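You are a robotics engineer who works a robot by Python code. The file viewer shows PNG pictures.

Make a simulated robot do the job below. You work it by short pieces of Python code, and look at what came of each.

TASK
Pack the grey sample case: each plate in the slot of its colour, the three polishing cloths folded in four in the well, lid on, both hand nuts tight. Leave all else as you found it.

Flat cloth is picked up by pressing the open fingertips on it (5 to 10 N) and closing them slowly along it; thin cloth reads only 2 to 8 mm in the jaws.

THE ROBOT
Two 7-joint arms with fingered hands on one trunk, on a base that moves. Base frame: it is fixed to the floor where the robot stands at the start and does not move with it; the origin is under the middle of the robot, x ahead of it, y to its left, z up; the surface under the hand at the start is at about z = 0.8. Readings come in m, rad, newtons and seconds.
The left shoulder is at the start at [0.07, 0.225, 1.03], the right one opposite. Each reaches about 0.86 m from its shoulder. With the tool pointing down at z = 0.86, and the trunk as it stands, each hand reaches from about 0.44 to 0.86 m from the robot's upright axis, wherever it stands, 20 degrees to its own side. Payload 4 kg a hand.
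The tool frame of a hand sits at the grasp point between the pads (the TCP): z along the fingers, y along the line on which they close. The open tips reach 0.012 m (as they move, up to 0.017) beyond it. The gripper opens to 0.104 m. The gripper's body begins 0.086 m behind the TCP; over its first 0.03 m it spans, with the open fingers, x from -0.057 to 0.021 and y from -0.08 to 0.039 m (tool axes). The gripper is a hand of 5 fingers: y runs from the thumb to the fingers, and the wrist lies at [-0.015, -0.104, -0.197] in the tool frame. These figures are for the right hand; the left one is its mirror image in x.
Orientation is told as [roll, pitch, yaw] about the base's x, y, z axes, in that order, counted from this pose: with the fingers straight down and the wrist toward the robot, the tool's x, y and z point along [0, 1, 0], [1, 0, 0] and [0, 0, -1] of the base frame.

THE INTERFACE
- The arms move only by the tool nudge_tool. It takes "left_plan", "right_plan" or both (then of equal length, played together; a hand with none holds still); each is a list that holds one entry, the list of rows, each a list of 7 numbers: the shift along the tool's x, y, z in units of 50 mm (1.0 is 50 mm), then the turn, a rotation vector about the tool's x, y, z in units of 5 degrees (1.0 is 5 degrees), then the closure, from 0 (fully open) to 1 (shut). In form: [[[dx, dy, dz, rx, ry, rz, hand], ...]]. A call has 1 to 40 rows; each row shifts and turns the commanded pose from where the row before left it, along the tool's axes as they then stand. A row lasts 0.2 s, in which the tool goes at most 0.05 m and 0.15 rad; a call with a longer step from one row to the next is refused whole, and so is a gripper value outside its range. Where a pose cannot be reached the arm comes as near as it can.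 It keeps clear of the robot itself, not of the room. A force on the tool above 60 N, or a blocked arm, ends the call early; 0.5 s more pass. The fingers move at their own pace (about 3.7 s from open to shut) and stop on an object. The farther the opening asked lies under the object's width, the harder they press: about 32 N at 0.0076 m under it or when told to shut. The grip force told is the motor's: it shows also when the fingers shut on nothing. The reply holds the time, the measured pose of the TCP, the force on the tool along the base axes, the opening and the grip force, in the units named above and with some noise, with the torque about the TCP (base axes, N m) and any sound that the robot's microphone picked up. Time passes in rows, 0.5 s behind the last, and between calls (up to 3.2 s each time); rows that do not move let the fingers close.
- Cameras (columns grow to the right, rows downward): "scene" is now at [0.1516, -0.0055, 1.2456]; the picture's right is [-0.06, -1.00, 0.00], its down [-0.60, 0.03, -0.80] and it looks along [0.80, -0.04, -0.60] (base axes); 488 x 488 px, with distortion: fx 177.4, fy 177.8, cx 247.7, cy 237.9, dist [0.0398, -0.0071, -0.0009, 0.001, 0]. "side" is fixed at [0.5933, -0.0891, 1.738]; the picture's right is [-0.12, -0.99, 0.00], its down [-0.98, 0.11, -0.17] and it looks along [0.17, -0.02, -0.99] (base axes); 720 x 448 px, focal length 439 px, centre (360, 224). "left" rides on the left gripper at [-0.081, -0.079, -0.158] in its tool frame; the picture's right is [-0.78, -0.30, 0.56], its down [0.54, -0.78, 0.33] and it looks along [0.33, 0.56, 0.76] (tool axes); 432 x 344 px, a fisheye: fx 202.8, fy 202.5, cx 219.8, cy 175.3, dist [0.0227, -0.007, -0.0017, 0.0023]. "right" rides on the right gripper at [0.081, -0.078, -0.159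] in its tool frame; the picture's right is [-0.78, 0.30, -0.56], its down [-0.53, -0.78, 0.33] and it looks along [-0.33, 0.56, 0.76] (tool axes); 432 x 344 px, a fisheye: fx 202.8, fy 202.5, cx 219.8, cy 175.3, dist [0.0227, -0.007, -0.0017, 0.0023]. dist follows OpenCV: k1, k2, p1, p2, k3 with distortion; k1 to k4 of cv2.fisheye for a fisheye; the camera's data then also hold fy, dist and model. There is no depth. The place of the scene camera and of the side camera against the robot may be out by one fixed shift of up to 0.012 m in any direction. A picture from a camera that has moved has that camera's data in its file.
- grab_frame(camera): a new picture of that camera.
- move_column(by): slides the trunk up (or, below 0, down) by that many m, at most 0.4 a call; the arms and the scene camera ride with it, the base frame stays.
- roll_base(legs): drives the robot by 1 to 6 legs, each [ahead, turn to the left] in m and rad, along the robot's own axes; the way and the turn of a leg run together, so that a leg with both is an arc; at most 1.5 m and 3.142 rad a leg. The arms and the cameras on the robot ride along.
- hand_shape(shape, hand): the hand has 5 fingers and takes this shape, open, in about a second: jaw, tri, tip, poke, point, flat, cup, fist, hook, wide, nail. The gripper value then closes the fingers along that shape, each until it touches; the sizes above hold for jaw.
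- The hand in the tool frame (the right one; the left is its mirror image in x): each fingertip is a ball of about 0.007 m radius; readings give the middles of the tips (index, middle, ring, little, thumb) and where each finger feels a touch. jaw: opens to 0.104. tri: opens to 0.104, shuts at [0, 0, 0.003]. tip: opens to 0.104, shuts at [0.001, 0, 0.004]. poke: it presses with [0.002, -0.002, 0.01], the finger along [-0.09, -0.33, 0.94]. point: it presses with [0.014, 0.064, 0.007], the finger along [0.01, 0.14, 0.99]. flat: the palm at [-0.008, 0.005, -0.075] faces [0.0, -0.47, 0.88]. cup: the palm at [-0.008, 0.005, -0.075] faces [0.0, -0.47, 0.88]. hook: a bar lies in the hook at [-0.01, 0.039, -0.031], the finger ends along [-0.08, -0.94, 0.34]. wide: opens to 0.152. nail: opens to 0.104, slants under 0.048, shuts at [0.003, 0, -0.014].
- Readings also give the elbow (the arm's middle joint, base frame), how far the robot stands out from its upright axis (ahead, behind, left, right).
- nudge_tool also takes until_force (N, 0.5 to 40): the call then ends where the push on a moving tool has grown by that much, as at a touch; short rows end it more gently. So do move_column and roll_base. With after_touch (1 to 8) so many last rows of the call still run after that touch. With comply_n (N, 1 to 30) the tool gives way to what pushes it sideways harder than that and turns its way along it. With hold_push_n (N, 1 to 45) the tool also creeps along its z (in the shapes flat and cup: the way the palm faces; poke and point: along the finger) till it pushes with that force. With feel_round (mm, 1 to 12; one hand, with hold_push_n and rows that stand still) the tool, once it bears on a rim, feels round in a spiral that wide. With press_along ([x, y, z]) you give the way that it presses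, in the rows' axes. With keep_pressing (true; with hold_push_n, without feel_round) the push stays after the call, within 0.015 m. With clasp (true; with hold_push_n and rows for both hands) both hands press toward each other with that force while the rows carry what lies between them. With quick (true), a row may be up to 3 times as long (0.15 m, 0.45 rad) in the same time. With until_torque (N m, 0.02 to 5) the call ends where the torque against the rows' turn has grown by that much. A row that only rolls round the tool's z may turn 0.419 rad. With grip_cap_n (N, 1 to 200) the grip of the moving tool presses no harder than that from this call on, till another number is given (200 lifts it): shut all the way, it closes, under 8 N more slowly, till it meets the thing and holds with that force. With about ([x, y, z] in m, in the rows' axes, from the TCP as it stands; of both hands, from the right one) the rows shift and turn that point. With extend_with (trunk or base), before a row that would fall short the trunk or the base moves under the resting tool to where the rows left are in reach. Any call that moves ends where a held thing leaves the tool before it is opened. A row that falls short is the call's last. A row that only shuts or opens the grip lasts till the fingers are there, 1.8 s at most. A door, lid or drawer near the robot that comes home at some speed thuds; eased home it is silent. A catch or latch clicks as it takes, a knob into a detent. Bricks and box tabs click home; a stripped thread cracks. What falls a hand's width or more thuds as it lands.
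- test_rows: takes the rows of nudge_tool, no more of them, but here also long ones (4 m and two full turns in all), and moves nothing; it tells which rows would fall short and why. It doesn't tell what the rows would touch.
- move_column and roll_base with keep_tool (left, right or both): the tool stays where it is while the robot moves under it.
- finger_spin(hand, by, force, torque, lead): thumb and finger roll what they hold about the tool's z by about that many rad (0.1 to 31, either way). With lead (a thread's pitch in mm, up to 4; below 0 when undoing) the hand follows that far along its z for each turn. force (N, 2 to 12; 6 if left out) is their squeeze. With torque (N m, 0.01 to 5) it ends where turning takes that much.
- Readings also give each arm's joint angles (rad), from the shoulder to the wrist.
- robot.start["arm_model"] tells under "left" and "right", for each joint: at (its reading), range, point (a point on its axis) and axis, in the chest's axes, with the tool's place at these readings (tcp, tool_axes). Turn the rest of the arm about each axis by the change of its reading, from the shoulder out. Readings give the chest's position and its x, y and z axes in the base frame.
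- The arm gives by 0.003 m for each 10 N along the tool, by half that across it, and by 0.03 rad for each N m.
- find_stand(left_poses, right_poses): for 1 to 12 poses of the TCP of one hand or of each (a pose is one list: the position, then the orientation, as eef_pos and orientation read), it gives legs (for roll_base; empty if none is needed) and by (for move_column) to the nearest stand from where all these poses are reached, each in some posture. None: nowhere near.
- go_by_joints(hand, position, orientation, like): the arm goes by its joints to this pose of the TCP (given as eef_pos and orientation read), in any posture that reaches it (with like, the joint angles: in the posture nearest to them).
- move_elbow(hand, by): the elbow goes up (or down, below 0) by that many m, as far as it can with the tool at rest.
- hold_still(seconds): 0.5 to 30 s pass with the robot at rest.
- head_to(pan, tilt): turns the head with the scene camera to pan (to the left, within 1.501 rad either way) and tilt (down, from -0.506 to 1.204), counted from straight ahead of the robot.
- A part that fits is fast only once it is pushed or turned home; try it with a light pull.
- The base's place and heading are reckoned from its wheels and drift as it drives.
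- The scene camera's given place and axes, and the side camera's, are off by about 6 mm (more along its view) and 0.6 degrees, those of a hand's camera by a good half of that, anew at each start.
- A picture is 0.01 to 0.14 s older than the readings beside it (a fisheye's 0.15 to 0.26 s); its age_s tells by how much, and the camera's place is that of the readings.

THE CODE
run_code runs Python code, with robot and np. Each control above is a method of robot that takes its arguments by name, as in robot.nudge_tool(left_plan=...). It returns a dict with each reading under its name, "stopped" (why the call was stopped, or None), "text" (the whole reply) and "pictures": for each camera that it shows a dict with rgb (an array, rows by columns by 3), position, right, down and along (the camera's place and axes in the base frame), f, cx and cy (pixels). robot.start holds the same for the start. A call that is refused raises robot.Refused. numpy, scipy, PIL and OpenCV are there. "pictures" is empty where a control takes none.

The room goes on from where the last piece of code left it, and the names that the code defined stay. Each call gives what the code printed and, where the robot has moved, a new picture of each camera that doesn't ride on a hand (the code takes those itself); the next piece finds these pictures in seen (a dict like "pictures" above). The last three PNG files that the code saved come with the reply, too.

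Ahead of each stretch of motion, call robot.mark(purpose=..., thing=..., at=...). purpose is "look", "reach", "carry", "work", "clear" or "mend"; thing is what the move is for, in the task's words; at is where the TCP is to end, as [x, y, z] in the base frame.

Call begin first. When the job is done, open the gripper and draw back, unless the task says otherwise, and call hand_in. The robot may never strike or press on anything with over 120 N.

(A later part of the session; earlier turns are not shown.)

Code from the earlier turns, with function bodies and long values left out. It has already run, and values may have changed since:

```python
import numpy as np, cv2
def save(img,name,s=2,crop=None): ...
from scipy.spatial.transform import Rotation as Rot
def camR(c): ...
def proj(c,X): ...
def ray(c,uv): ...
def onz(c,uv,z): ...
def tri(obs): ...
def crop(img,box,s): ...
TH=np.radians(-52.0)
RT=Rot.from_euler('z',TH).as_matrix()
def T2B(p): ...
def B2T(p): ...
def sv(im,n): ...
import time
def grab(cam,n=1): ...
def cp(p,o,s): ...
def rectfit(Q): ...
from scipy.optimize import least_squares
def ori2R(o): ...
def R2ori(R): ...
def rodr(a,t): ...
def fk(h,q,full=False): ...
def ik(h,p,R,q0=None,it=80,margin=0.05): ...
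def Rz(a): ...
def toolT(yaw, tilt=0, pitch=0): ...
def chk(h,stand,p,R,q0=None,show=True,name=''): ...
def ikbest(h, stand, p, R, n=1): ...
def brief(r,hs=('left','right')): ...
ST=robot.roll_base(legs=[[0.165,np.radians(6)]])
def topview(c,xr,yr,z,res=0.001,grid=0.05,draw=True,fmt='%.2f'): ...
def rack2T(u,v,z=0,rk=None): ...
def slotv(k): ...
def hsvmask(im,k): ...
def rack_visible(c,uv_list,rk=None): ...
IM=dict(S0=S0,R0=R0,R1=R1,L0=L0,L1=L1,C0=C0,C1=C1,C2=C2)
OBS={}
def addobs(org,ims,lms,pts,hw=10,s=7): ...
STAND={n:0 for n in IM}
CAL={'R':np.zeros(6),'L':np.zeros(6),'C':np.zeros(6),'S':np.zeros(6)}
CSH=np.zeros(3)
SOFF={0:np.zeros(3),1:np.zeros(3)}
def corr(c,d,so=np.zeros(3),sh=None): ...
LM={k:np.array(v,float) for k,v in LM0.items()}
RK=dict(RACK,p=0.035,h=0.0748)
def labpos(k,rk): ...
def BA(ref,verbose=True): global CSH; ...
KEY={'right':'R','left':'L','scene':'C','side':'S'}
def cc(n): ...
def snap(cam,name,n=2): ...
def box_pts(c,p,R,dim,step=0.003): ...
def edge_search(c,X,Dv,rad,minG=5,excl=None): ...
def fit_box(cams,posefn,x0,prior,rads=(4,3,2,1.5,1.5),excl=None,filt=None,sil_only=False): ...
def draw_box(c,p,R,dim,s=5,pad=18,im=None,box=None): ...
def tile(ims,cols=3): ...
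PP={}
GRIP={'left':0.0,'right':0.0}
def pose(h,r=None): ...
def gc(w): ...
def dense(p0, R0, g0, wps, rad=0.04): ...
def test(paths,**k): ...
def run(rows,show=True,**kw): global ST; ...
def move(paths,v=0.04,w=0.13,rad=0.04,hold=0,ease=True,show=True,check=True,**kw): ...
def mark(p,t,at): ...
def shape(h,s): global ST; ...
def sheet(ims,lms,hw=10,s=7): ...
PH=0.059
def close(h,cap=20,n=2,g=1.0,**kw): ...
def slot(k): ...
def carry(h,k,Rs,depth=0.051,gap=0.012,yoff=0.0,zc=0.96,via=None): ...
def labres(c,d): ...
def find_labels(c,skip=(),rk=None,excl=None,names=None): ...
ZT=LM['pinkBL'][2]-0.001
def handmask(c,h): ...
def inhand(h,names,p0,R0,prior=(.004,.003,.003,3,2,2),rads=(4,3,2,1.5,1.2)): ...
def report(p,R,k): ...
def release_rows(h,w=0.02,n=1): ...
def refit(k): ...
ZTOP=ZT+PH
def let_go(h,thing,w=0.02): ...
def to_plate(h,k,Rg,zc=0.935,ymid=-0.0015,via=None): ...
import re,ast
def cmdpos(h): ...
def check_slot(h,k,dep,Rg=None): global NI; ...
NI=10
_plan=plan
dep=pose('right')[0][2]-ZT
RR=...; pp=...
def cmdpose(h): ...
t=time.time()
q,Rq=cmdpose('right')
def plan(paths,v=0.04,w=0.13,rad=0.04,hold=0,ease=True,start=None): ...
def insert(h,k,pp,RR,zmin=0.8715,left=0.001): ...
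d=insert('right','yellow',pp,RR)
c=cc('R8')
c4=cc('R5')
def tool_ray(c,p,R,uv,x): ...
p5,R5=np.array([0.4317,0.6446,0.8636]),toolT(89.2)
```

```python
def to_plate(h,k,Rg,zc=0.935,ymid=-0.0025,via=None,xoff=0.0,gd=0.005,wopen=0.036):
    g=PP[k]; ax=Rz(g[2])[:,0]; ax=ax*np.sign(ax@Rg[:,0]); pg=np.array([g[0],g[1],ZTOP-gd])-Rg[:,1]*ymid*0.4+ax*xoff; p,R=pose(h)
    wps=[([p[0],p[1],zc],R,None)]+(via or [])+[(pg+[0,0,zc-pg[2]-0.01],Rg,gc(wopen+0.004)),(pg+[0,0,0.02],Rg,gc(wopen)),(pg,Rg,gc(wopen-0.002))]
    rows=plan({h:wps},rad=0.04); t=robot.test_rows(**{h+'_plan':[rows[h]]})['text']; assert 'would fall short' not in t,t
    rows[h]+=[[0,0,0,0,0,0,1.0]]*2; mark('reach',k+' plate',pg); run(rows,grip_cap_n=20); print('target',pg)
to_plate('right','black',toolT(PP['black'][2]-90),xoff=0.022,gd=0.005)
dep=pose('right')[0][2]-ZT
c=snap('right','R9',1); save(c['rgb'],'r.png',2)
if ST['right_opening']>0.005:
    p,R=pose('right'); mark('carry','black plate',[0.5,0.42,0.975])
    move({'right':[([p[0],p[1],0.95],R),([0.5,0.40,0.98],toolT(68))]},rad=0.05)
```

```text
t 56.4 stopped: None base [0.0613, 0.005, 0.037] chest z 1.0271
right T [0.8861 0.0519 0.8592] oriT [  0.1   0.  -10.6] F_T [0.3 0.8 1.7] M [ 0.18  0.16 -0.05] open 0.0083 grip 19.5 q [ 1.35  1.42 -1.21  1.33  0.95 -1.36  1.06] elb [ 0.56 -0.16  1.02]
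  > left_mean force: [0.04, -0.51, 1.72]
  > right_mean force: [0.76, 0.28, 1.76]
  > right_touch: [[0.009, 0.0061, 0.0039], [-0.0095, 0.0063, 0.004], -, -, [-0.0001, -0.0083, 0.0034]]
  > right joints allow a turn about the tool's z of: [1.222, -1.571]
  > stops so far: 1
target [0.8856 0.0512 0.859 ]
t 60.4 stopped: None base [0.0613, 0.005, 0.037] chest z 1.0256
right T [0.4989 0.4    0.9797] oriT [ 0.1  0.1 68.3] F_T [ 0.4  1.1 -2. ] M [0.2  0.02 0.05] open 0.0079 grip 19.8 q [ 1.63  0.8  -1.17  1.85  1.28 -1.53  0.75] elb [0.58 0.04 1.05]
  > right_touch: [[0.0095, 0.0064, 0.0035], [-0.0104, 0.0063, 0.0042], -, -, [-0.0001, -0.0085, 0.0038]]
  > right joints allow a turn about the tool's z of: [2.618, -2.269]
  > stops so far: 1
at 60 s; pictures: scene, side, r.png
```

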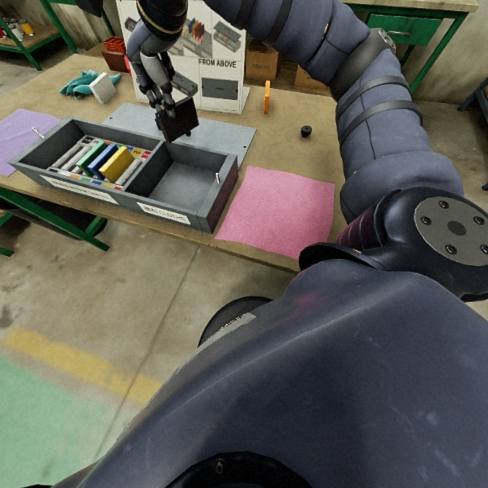

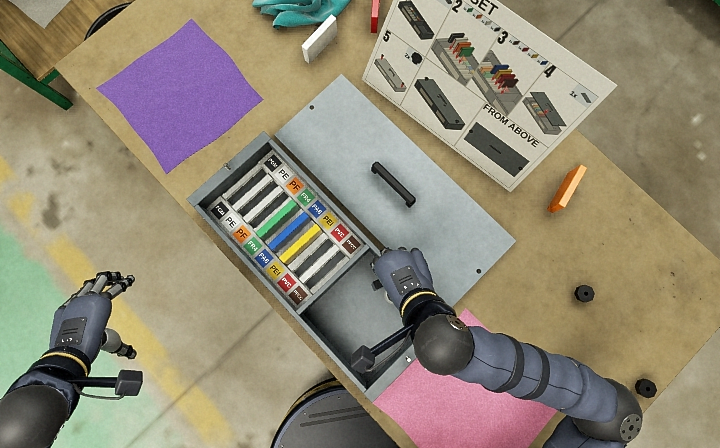

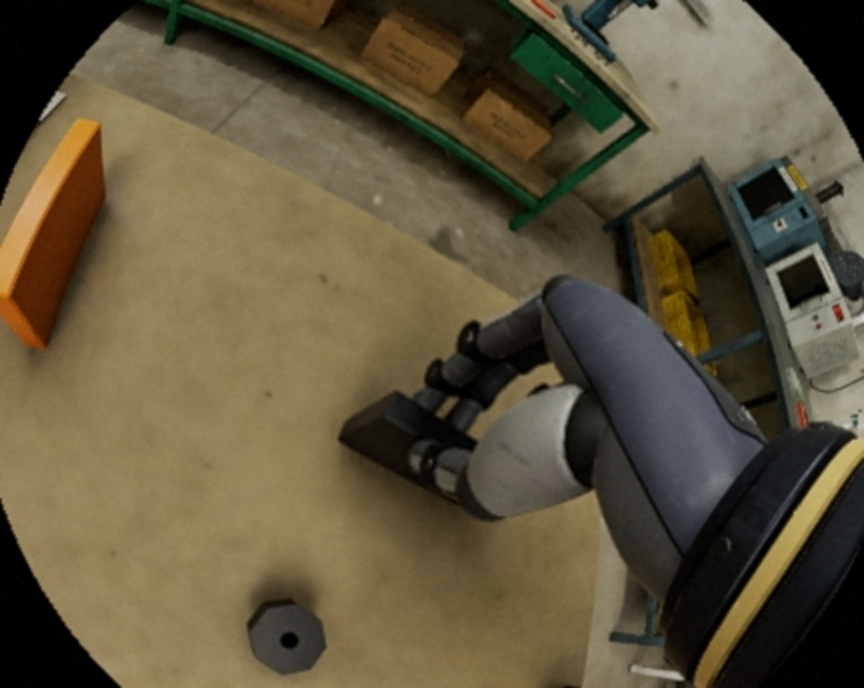

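```python
def basepose(r=None):
    x,y,a=(r or ST)['robot x, y, heading']; return np.r_[B2T([x,y,0])[:2],np.degrees(a-TH)]
mark('carry','black plate',[0.395,0.737,0.98])
ST=robot.roll_base(legs=[[0,np.radians(21)],[0.2,0]]); brief(ST); print(basepose())
c=snap('right','R20',2); save(c['rgb'],'r.png',2)
```

```text
t 62.8 stopped: stopped in leg 1: the robot was blocked (the scanner: something stands in the base's way); the commanded pose is now the measured one base [0.0586, -0.0, 0.052] chest z 1.0256
left T [0.1468 0.6549 1.0213] oriT [-0.1  0.  55.2] F_T [-0.7  0.3  1.5] M [-0.06 -0.18  0.11] open 0.1036 grip 0.1 q [ 1.62  0.89 -1.02  1.78  1.23 -1.71  0.76] elb [-0.18  0.56  1.05]
right T [0.4939 0.4067 0.9796] oriT [ 0.1  0.1 69. ] F_T [ 0.2  0.5 -3.1] M [ 0.32  0.   -0.01] open 0.007 grip 20.0 q [ 1.63  0.8  -1.17  1.85  1.28 -1.53  0.75] elb [0.58 0.04 1.05]
  > right_touch: [[0.0084, 0.0062, 0.0041], [-0.009, 0.0051, 0.0038], -, -, [0.001, -0.0089, 0.0031]]
  > stops so far: 2
  > stopped in leg 1: the robot was blocked (the scanner: something stands in the base's way); the commanded pose is now the measured one
[ 0.0361  0.0462 54.9794]
at 63 s; pictures: scene, side, r.png
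```

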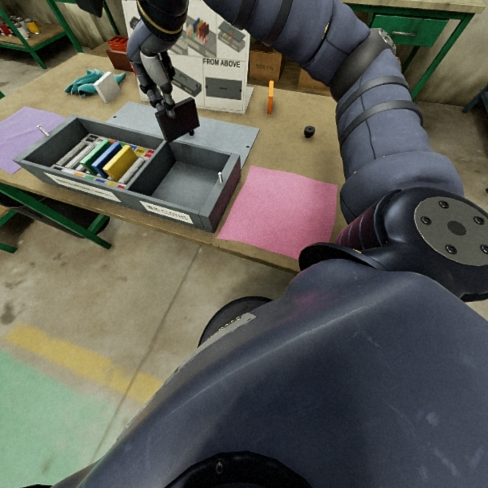

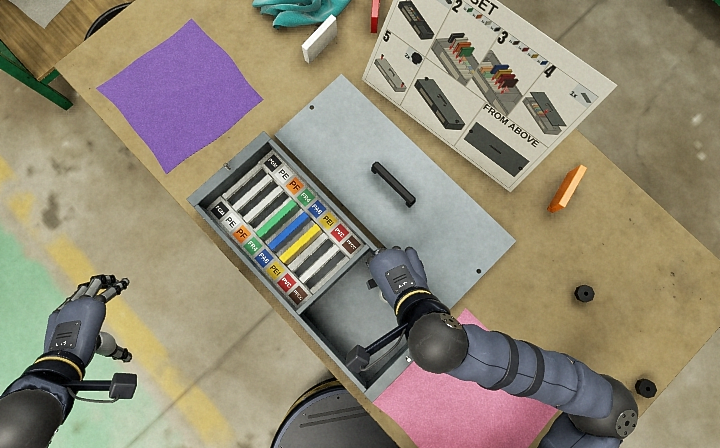

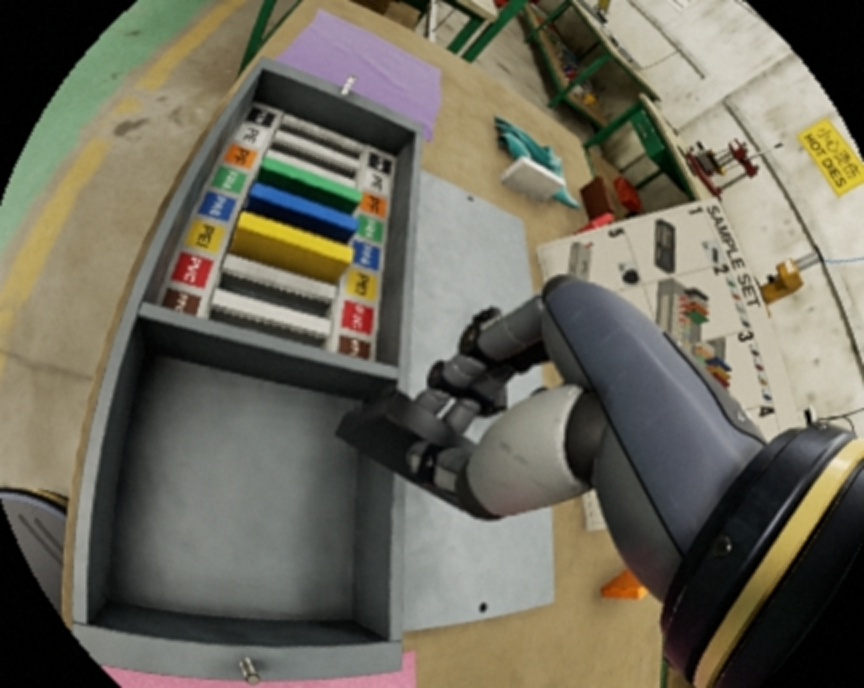

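```python
mark('carry','black plate',[0.335,0.70,0.98])
ST=robot.roll_base(legs=[[-0.06,0],[0,np.radians(41)],[0.21,np.radians(-22)]]); brief(ST); print(basepose())
CUR=2; SOFF[2]=np.zeros(3)
c=snap('right','R21',3); save(c['rgb'],'r.png',2); snap('scene','C21',2); c=snap('left','L21',2); save(c['rgb'],'l.png',2)
```

```text
t 67.5 stopped: None base [0.1731, 0.1098, 0.377] chest z 1.0257
left T [-0.0726  0.8149  1.0211] oriT [-0.1  0.  74. ] F_T [-0.2 -0.5  0.4] M [ 0.19 -0.05  0.14] open 0.1036 grip 0.1 q [ 1.62  0.89 -1.02  1.78  1.23 -1.71  0.76] elb [-0.35  0.61  1.05]
right T [0.3357 0.6915 0.9802] oriT [ 0.1  0.1 87.9] F_T [-0.2  2.3 -1.5] M [ 0.07  0.21 -0.12] open 0.0067 grip 20.1 q [ 1.63  0.8  -1.17  1.85  1.28 -1.53  0.75] elb [0.54 0.38 1.05]
  > right_touch: [[0.0086, 0.0067, 0.0045], [-0.0091, 0.0055, 0.004], -, -, [0.0003, -0.0087, 0.0028]]
  > stops so far: 2
[ 0.02    0.204  73.6005]
at 68 s; pictures: scene, side, r.png, l.png
```

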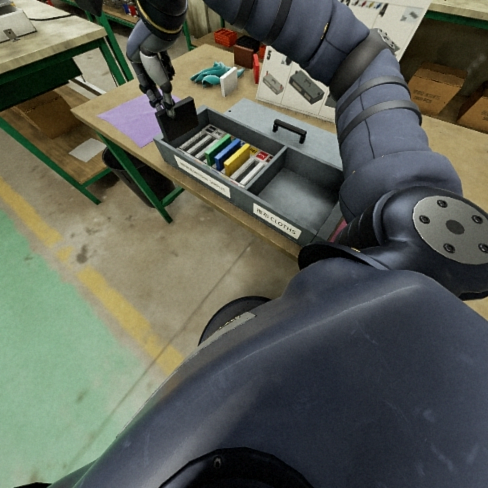

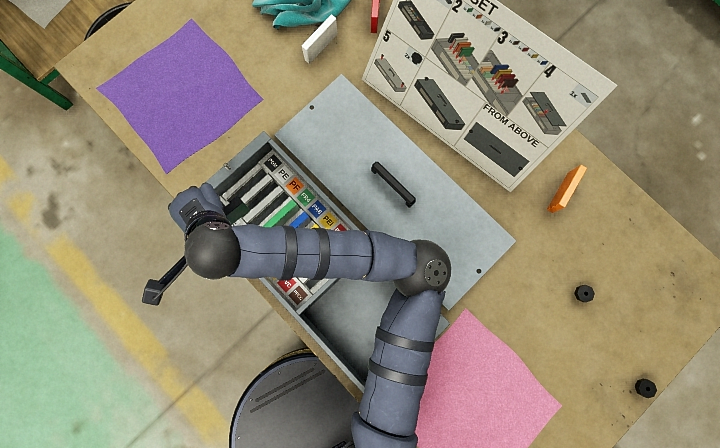

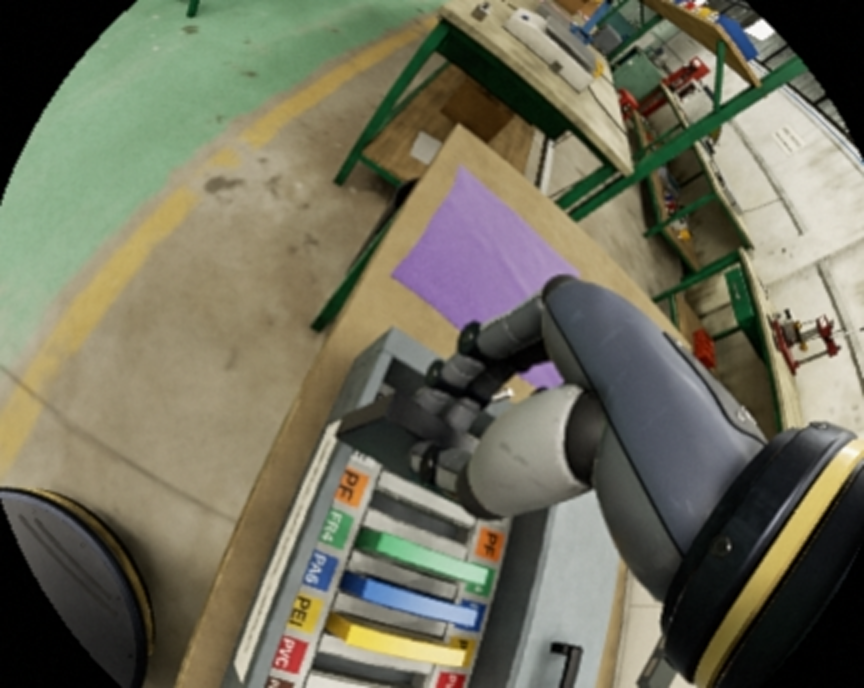

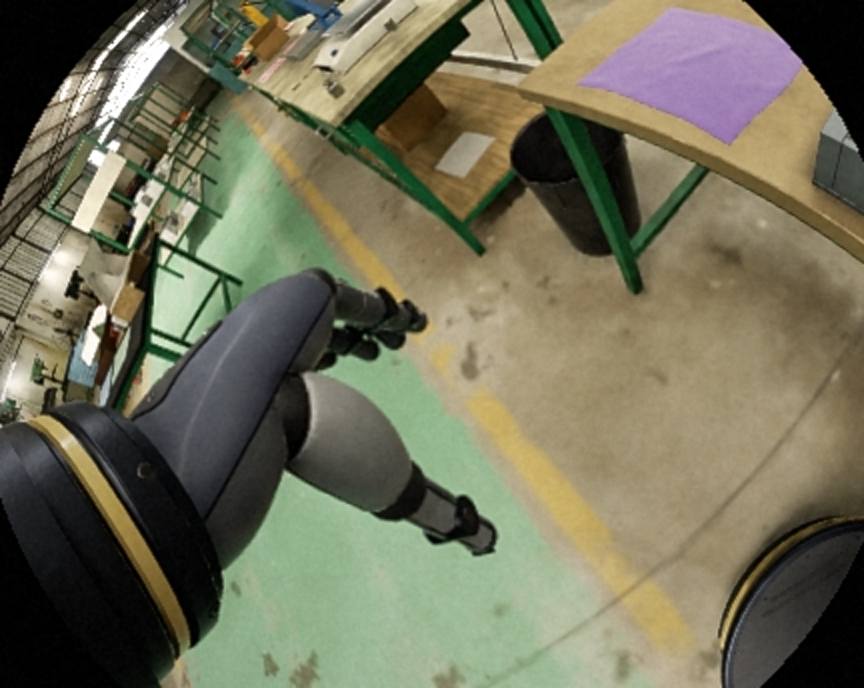

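```python
sv(topview(cc('S2'),(0.28,0.58),(0.22,0.84),0.8798,0.0004,0.02),'a.png')
ims_=['R21','C21','L21'];lms_=['cFL','cFR','cBL','studL','studR','holeL','lidBL','purFL','purFR','purBL']
im,org=sheet(ims_,lms_); sv(im,'b.png')
```

```text
at 68 s; pictures: a.png, b.png
```

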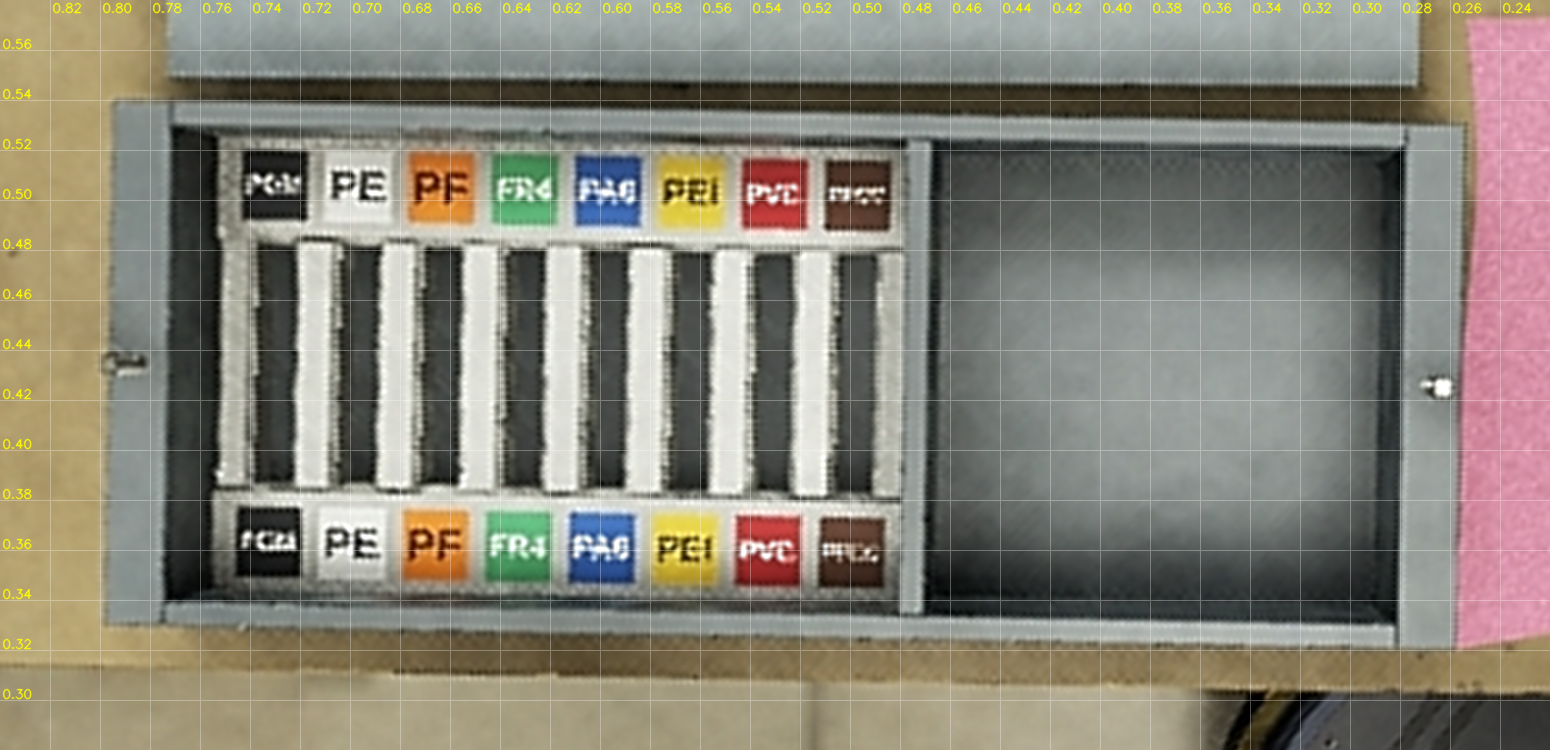

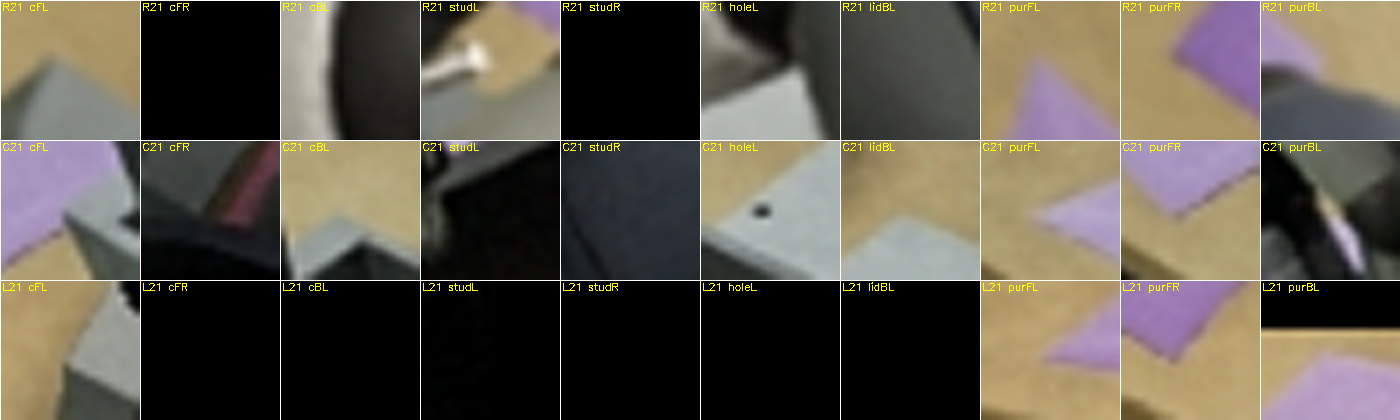

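```python
addobs(org,ims_,lms_,[(52,54),(478,57),(1036,54),(1171,55),(62,213),(339,214),(762,211),(902,213),(1031,216),(1173,218),(64,364),(1040,362),(1177,362),(1328,350)])
def localize(s,names=None,verbose=True):
    names=names or [n for n in OBS if STAND.get(n)==s and n[0]!='S' and OBS[n]]
    def f(x):
        res=[]
        for n in names:
            c=corr(IM[n],CAL[n[0]],x,CSH if n[0]=='C' else None); ks=list(OBS[n])
            X=np.array([labpos(k,RK) if '_' in k else LM[k] for k in ks]); res.append((proj(c,T2B(X))-np.array([OBS[n][k] for k in ks])).ravel()/0.4)
        return np.concatenate(res)
    sol=least_squares(f,SOFF[s],loss='soft_l1',x_scale=0.01); SOFF[s]=sol.x
    if verbose: print('soff',sol.x,'rms px',round(float(np.sqrt(np.mean(sol.fun**2))*0.4),2),len(sol.fun)//2)
def W(): 
    so=SOFF[CUR]; return Rot.from_euler('z',so[2]).as_matrix(),np.array([so[0],so[1],0])
def pose(h,r=None):
    r=r or ST; Q,t=W(); return B2T(Q@np.array(r[h+'_eef_pos'])+t),RT.T@Q@ori2R(r[h+'_orientation'])
_cmdpose=cmdpose
def cmdpose(h):
    p,R=_cmdpose(h); Q,t=W(); return B2T(Q@T2B(p)+t),RT.T@Q@RT@R
def T2R(p):
    Q,t=W(); return Q.T@(T2B(p)-t)
def mark(p,t,at): robot.mark(purpose=p,thing=t,at=[float(a) for a in T2R(at)])
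def basepose(r=None):
    x,y,a=(r or ST)['robot x, y, heading']; Q,t=W(); return np.r_[B2T(Q@[x,y,0]+t)[:2],np.degrees(a+SOFF[CUR][2]-TH)]
def brief(r,hs=('left','right')):
    print('t',r['clock'],'stopped:',r['stopped'],'base',basepose(r),'chest z',r['chest position'][2])
    for h in hs:
        p,R=pose(h,r)
        print(h,'T',p,'oriT',np.round(np.degrees(R2ori(R)),1),'F_T',np.round(B2T(r[h+'_wrist_force']),1),'M',np.round(B2T(r[h+'_moment']),2),'open',r[h+'_opening'],'grip',r[h+'_grasp_force'],'q',np.round(r[h+'_joint angles'],2),'elb',np.round(B2T(r[h+'_elbow']),2))
    known=['clock','eef_pos','orientation','wrist_force','moment','opening','grasp_force','shape','fingertips','joint angles','elbow','trunk travel','robot x, y','stands out','chest','head pan','stops so far','joints allow','stopped in']
    for l in r['text'].split('\n'):
        if not any(k in l.split(':')[0] for k in known): print('  >',l)
localize(2)
d=find_labels(cc('R21'),excl=handmask(cc('R21'),'right')); print(labres(cc('R21'),d)); OBS['R21'].update(d); localize(2); brief(ST,('right',))
s=slot('black'); Rs=toolT(90+RK['a']); end=s+Rs[:,0]*0.022+[0,0.001,0.012+dep]
mark('carry','black plate',end-[0,0,0.018]); move({'right':[(end+[0,0,0.05],Rs),(end,Rs)]},rad=0.03)
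def check_slot(h,k,dep,xoff=0.0,R0=None,ymid=-0.002,**kw):
    global NI
    NI+=1; n=KEY[h]+str(NI); snap(h,n,2); snap('scene','C%d'%NI,2)
    d=find_labels(cc(n),excl=handmask(cc(n),h)); print(labres(cc(n),d)); OBS[n]=d
    if len(d)>=3: localize(CUR); print(labres(cc(n),d))
    p,R=pose(h); ax=Rz(RK['a'])[:,0]; ax=ax*np.sign(ax@R[:,0]); pp,RR=inhand(h,[n,'C%d'%NI],p+ymid*R[:,1]-xoff*ax+[0,0,PH/2-dep],Rz(RK['a']),**kw); report(pp,RR,k); return pp,RR
NI=30
pp,RR=check_slot('right','black',dep,0.022)
save(IM['R%d'%NI]['rgb'],'r.png',3)
```

```text
soff [ 0.0008  0.0024 -0.0084] rms px 0.44 14
{}
soff [ 0.0008  0.0024 -0.0084] rms px 0.44 14
t 67.5 stopped: None base [ 0.0204  0.2059 73.1167] chest z 1.0257
right T [0.3401 0.6908 0.9802] oriT [ 0.1  0.1 87.4] F_T [-0.2  2.3 -1.5] M [ 0.07  0.21 -0.12] open 0.0067 grip 20.1 q [ 1.63  0.8  -1.17  1.85  1.28 -1.53  0.75] elb [0.54 0.38 1.05]
  > right_touch: [[0.0086, 0.0067, 0.0045], [-0.0091, 0.0055, 0.004], -, -, [0.0003, -0.0087, 0.0028]]
t 69.2 stopped: None base [ 0.0204  0.2061 73.1167] chest z 1.0257
right T [0.4124 0.7494 0.8996] oriT [ 0.1  0.  89. ] F_T [-1.5  0.9 -0.1] M [ 0.1  -0.02 -0.02] open 0.0067 grip 20.2 q [ 1.46  0.82 -1.19  1.61  1.21 -1.3   0.48] elb [0.54 0.37 1.01]
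  > right_touch: [[0.0083, 0.0064, 0.0042], [-0.0093, 0.0039, 0.0042], -, -, [0.0004, -0.0088, 0.0029]]
{'black_f': [-0.4, -0.2], 'orange_f': [-0.6, -0.0], 'green_f': [-0.7, 0.1], 'blue_f': [-0.8, 0.2]}
soff [ 0.0014  0.0005 -0.0065] rms px 0.39 18
{'black_f': [0.1, -0.2], 'orange_f': [-0.0, -0.0], 'green_f': [-0.1, 0.1], 'blue_f': [-0.1, 0.2]}
fit [-0.0002 -0.0013 -0.0017 -0.557   2.4567 -0.7202] {'n': 221, 'inl': 0.85, 'sd': array([0.0002, 0.0003, 0.0003, 0.2474, 0.2416, 0.2674])}
bottom-slot mm [-2.  -2.7  9.9] rpy [-0.56  2.46 -0.72]
at 69 s; pictures: scene, side, a.png, r.png
```

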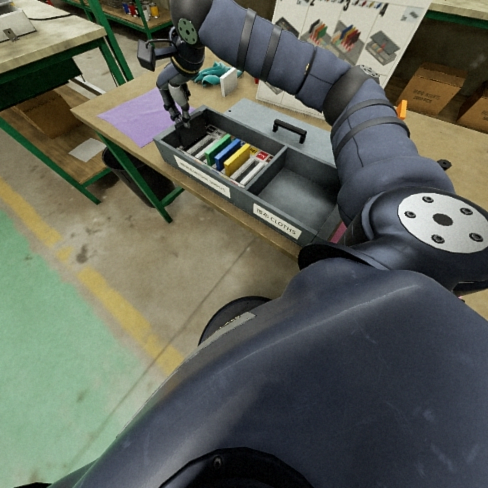

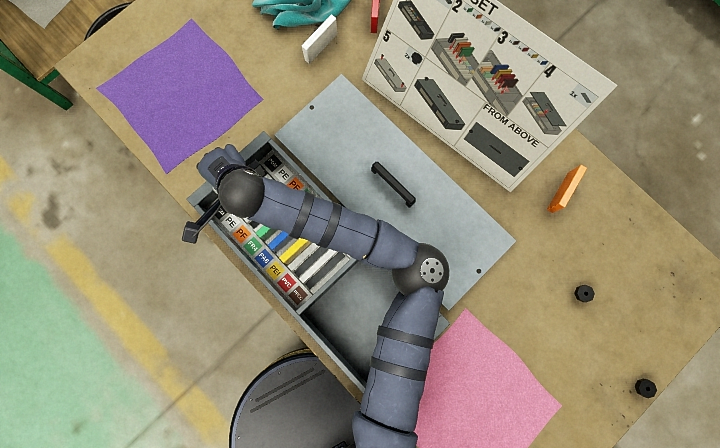

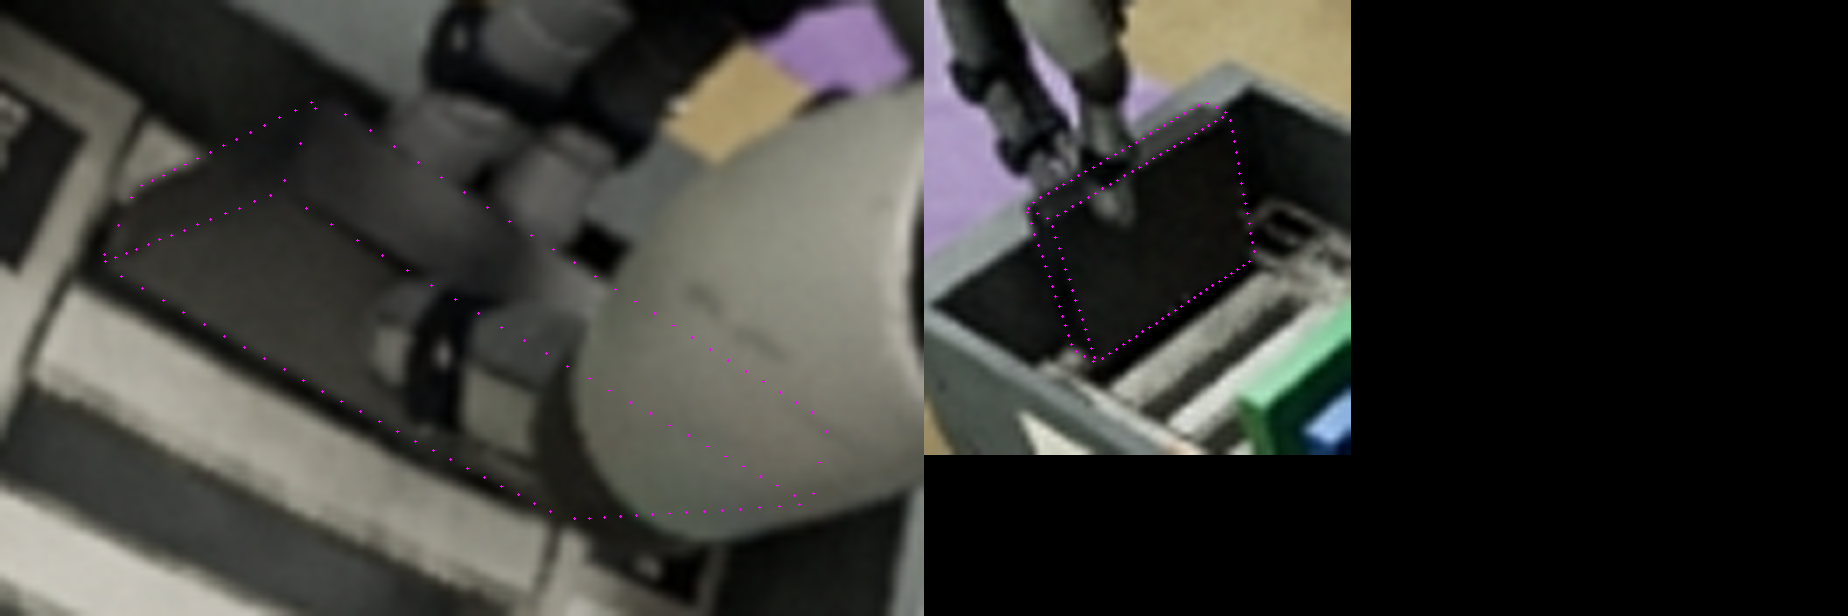

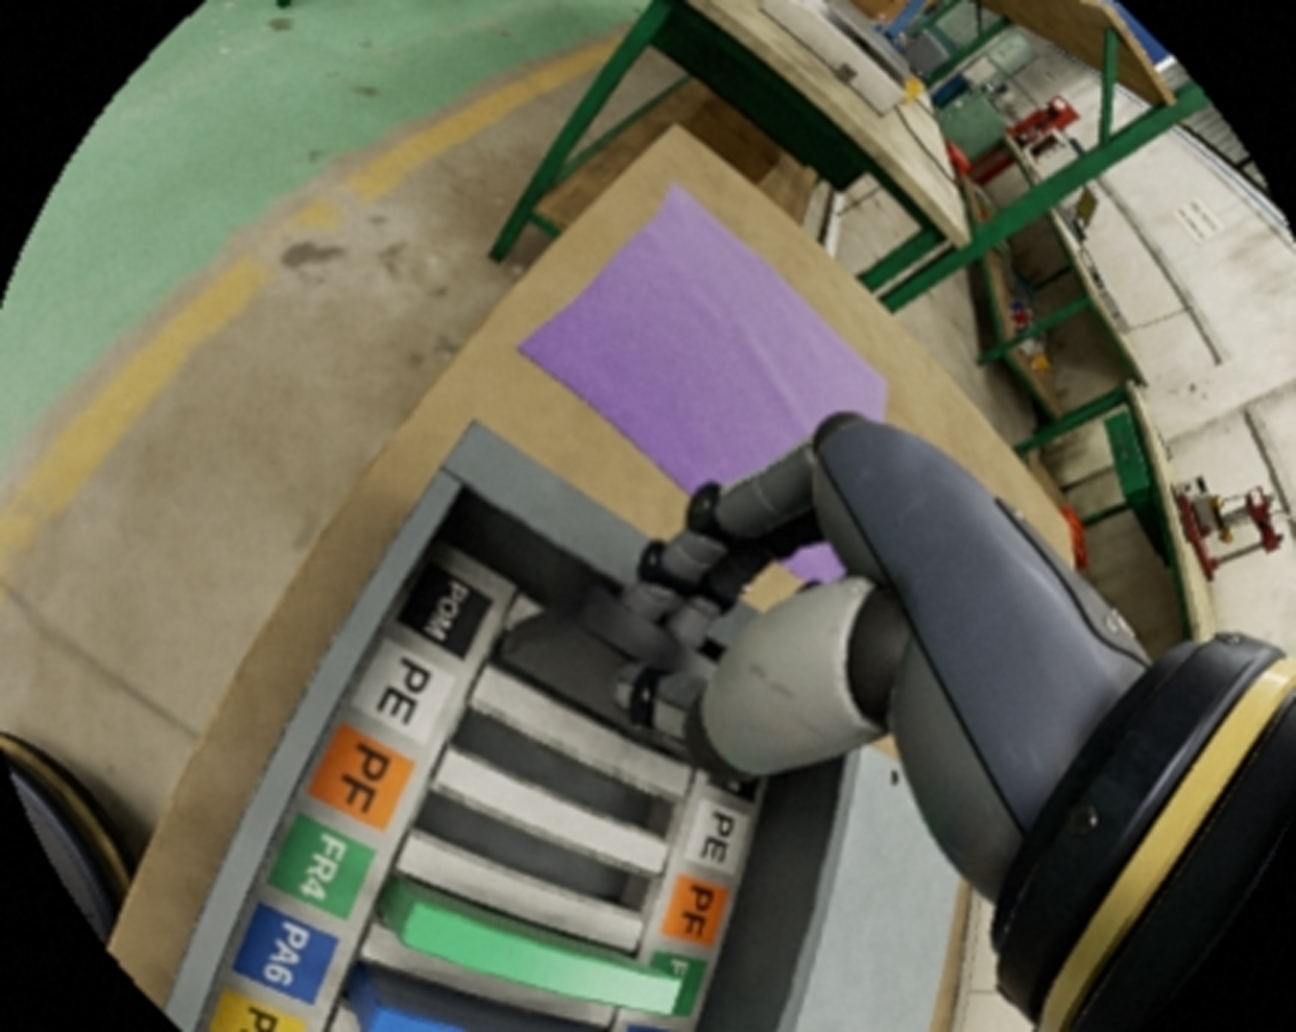

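```python
def insert(h,k,pp,RR,zmin=0.8715,left=0.001,lean=0.0,dy=0.0):
    pc,Rc=cmdpose(h); pm,Rm=pose(h); b=pp-RR[:,2]*PH/2
    Rt=Rz(RK['a'])@Rot.from_euler('x',lean,degrees=True).as_matrix(); D=Rt@RR.T; s=slot(k)+[0,dy,0]; hgt=b[2]-s[2]
    at=lambda zz: s+[0,0,zz]+D@(pm-b)+(pc-pm)
    zb=-0.0213+left; zb+=max(0,zmin-at(zb)[2]); end=at(zb); mark('carry',k+' plate',end)
    move({h:[(at(min(0.004,hgt-0.001)),D@Rc),(end,D@Rc)]},v=0.008,w=0.04,rad=0.002,until_force=6)
    d=zb+pose(h)[0][2]-end[2]; print('wanted z',round(end[2],4),'bottom over rack top',round(d,4)); return d
d=insert('right','black',pp,RR,zmin=0.8795,lean=2.5,dy=-0.0005)
c=snap('right','R9',1); save(c['rgb'],'r.png',3)
```

```text
t 70.8 stopped: None base [ 0.0219  0.2054 73.2274] chest z 1.029
right T [0.4129 0.7482 0.8794] oriT [-2.2 -3.  89.7] F_T [ 0.   1.4 -1.1] M [-0.1   0.1   0.16] open 0.0067 grip 20.2 q [ 1.41  0.86 -1.22  1.68  1.12 -1.22  0.52] elb [0.55 0.36 1.  ]
  > right_touch: [[0.0085, 0.0055, 0.0042], [-0.0094, 0.0064, 0.0046], -, -, [0.0003, -0.0086, 0.0026]]
wanted z 0.8795 bottom over rack top -0.0099
at 71 s; pictures: scene, side, r.png
```

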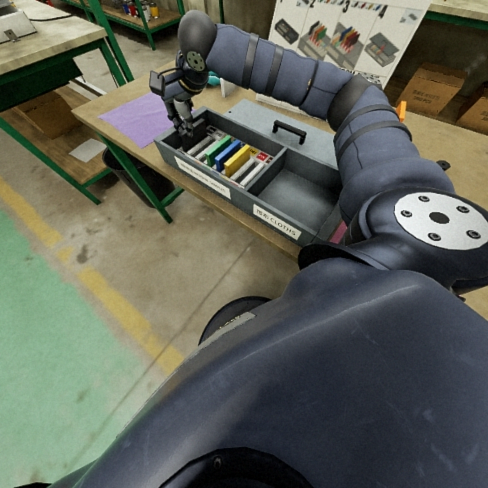

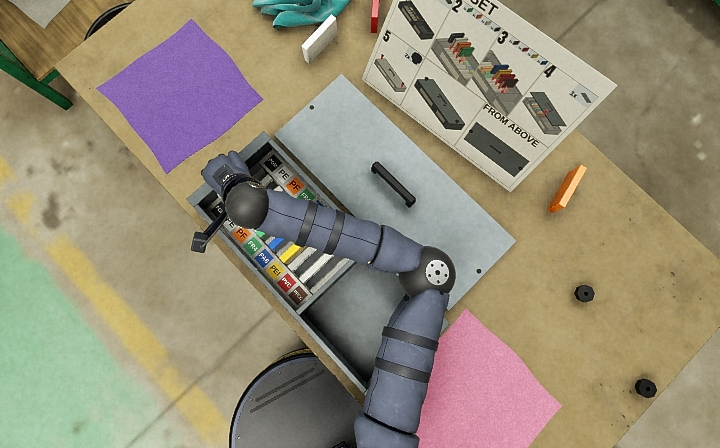

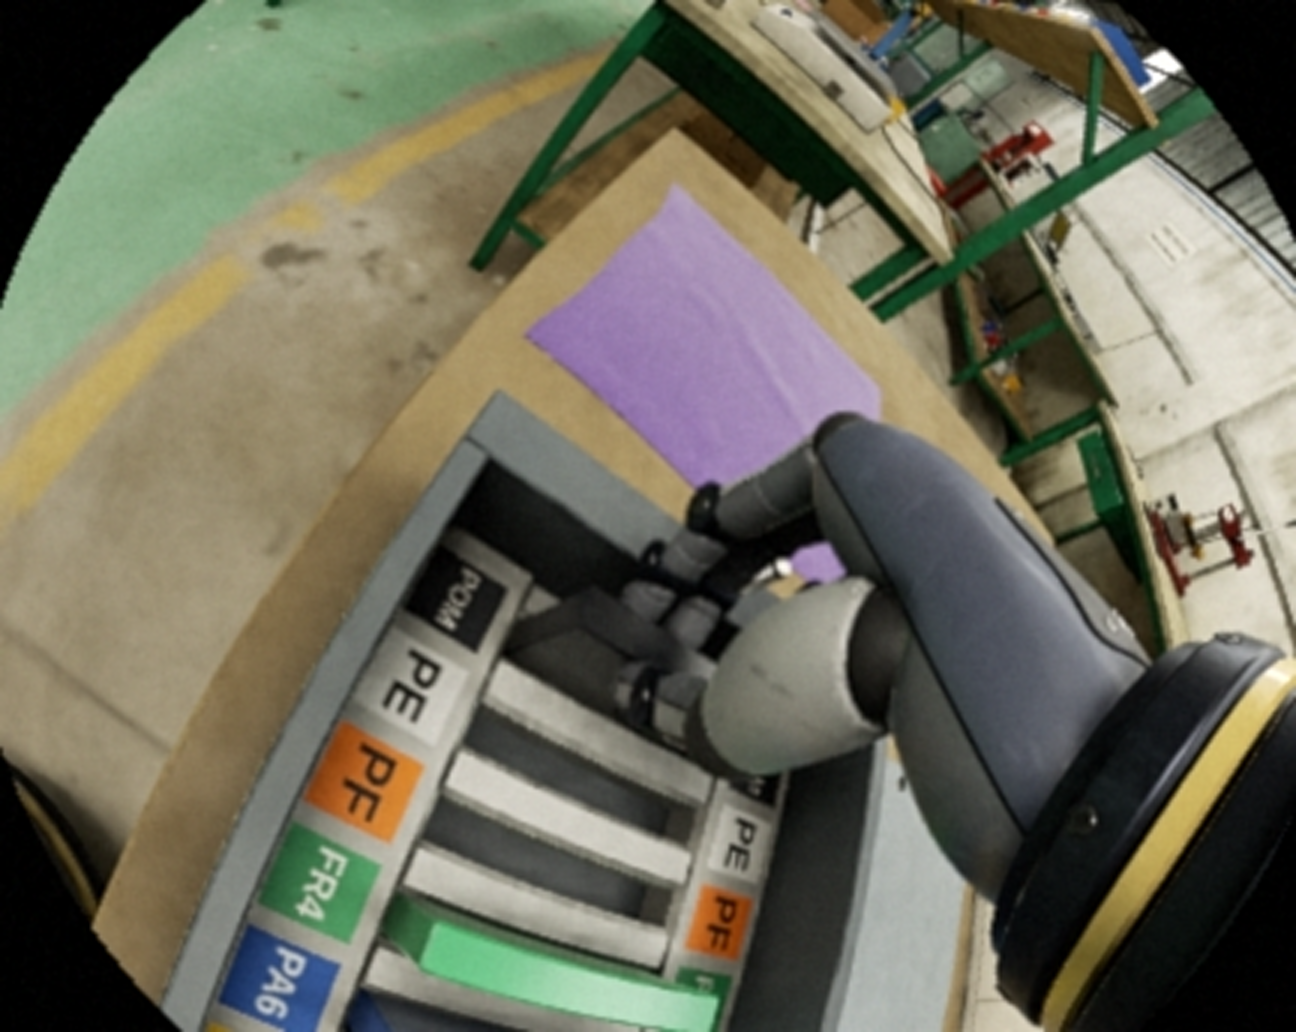

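```python
let_go('right','black plate',0.017); print(ST['right_opening'],ST['right_grasp_force'])
Ro=toolT(PP['orange'][2]+90,-20)
to_plate('right','orange',Ro,zc=0.94,via=[([0.70,0.28,0.95],toolT(98,-14),gc(0.036))],xoff=0.008,gd=0.0065)
dep=pose('right')[0][2]-ZT
c=snap('right','R9',1); save(c['rgb'],'r.png',2)
```

```text
0.0187 0.1
t 79.1 stopped: None base [ 0.0219  0.2053 73.2274] chest z 1.0254
right T [0.9073 0.2621 0.8566] oriT [-20.   -0.2 102.5] F_T [0.4 2.1 1.2] M [-0.09  0.    0.21] open 0.0076 grip 20.3 q [ 1.44  1.66 -1.36  0.57  2.17 -1.35 -1.77] elb [0.57 0.11 1.03]
  > left_mean force: [1.4, -0.03, 0.19]
  > right_mean force: [1.85, 1.02, 1.16]
  > right_touch: [[0.0091, 0.006, 0.0037], [-0.0093, 0.0077, 0.0034], -, -, [-0.0001, -0.0086, 0.0024]]
target [0.9062 0.2625 0.8575]
at 79 s; pictures: scene, side, r.png
```

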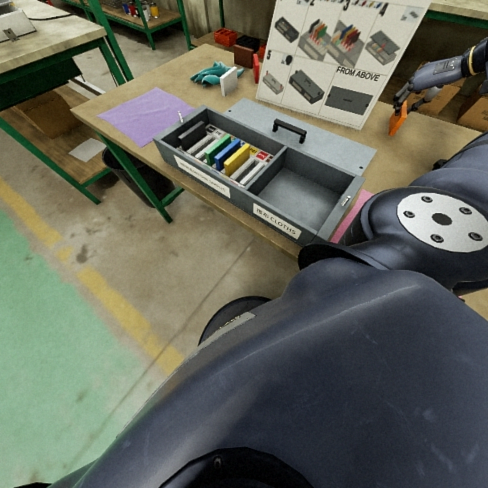

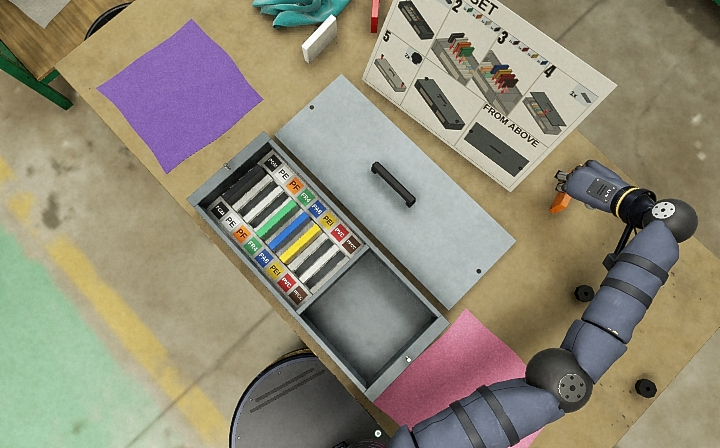

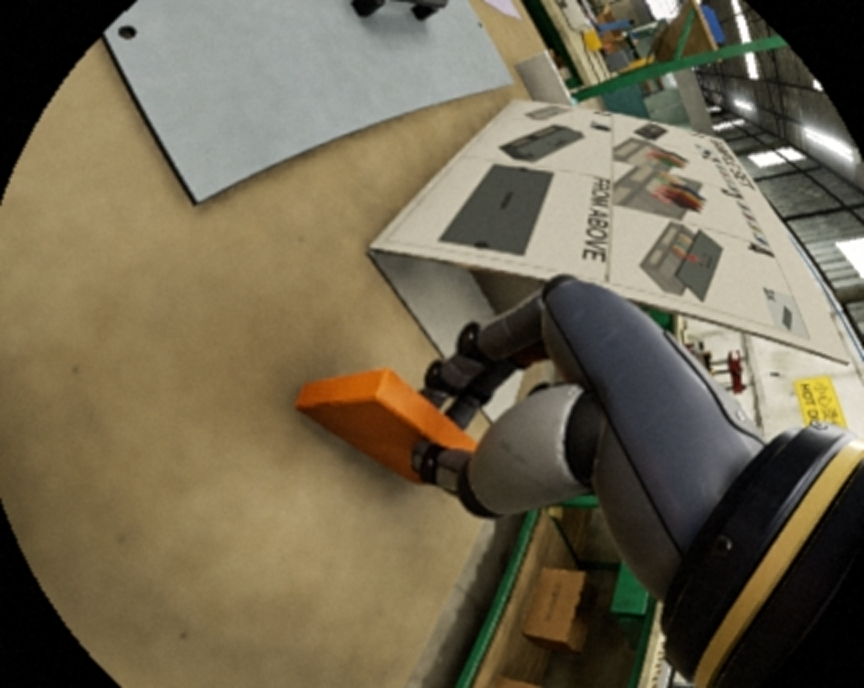

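```python
p,R=pose('right'); s=slot('orange'); Rs=toolT(90+RK['a'],-20); end=s+[-0.008,0.002,0.012+dep]
mark('carry','orange plate',end-[0,0,0.03])
move({'right':[(p+[-0.004,-0.001,0.045],R),([0.72,0.27,0.965],toolT(97,-20)),([end[0],end[1],0.96],Rs),(end,Rs)]},rad=0.05)
pp,RR=check_slot('right','orange',dep,0.008)
```

```text
t 83.9 stopped: None base [ 0.0219  0.2053 73.2274] chest z 1.025
right T [0.4251 0.6799 0.8969] oriT [-20.1  -0.1  89. ] F_T [ 0.6  2.3 -1.2] M [-0.05  0.09  0.04] open 0.0065 grip 19.8 q [ 1.29  0.87 -1.01  1.96  0.87 -1.62  0.49] elb [0.55 0.35 0.97]
  > right_touch: [[0.01, 0.0045, 0.0038], [-0.0084, 0.0075, 0.0041], -, -, [0.0005, -0.009, 0.0032]]
{}
fit [-0.0039 -0.0013  0.0013 -1.6508 -0.3174  3.8448] {'n': 237, 'inl': 0.89, 'sd': array([0.0003, 0.0003, 0.0004, 0.2321, 0.2498, 0.1789])}
bottom-slot mm [-3.9 -3.  12.8] rpy [-1.65 -0.32  3.84]
at 84 s; pictures: scene, side, a.png
```

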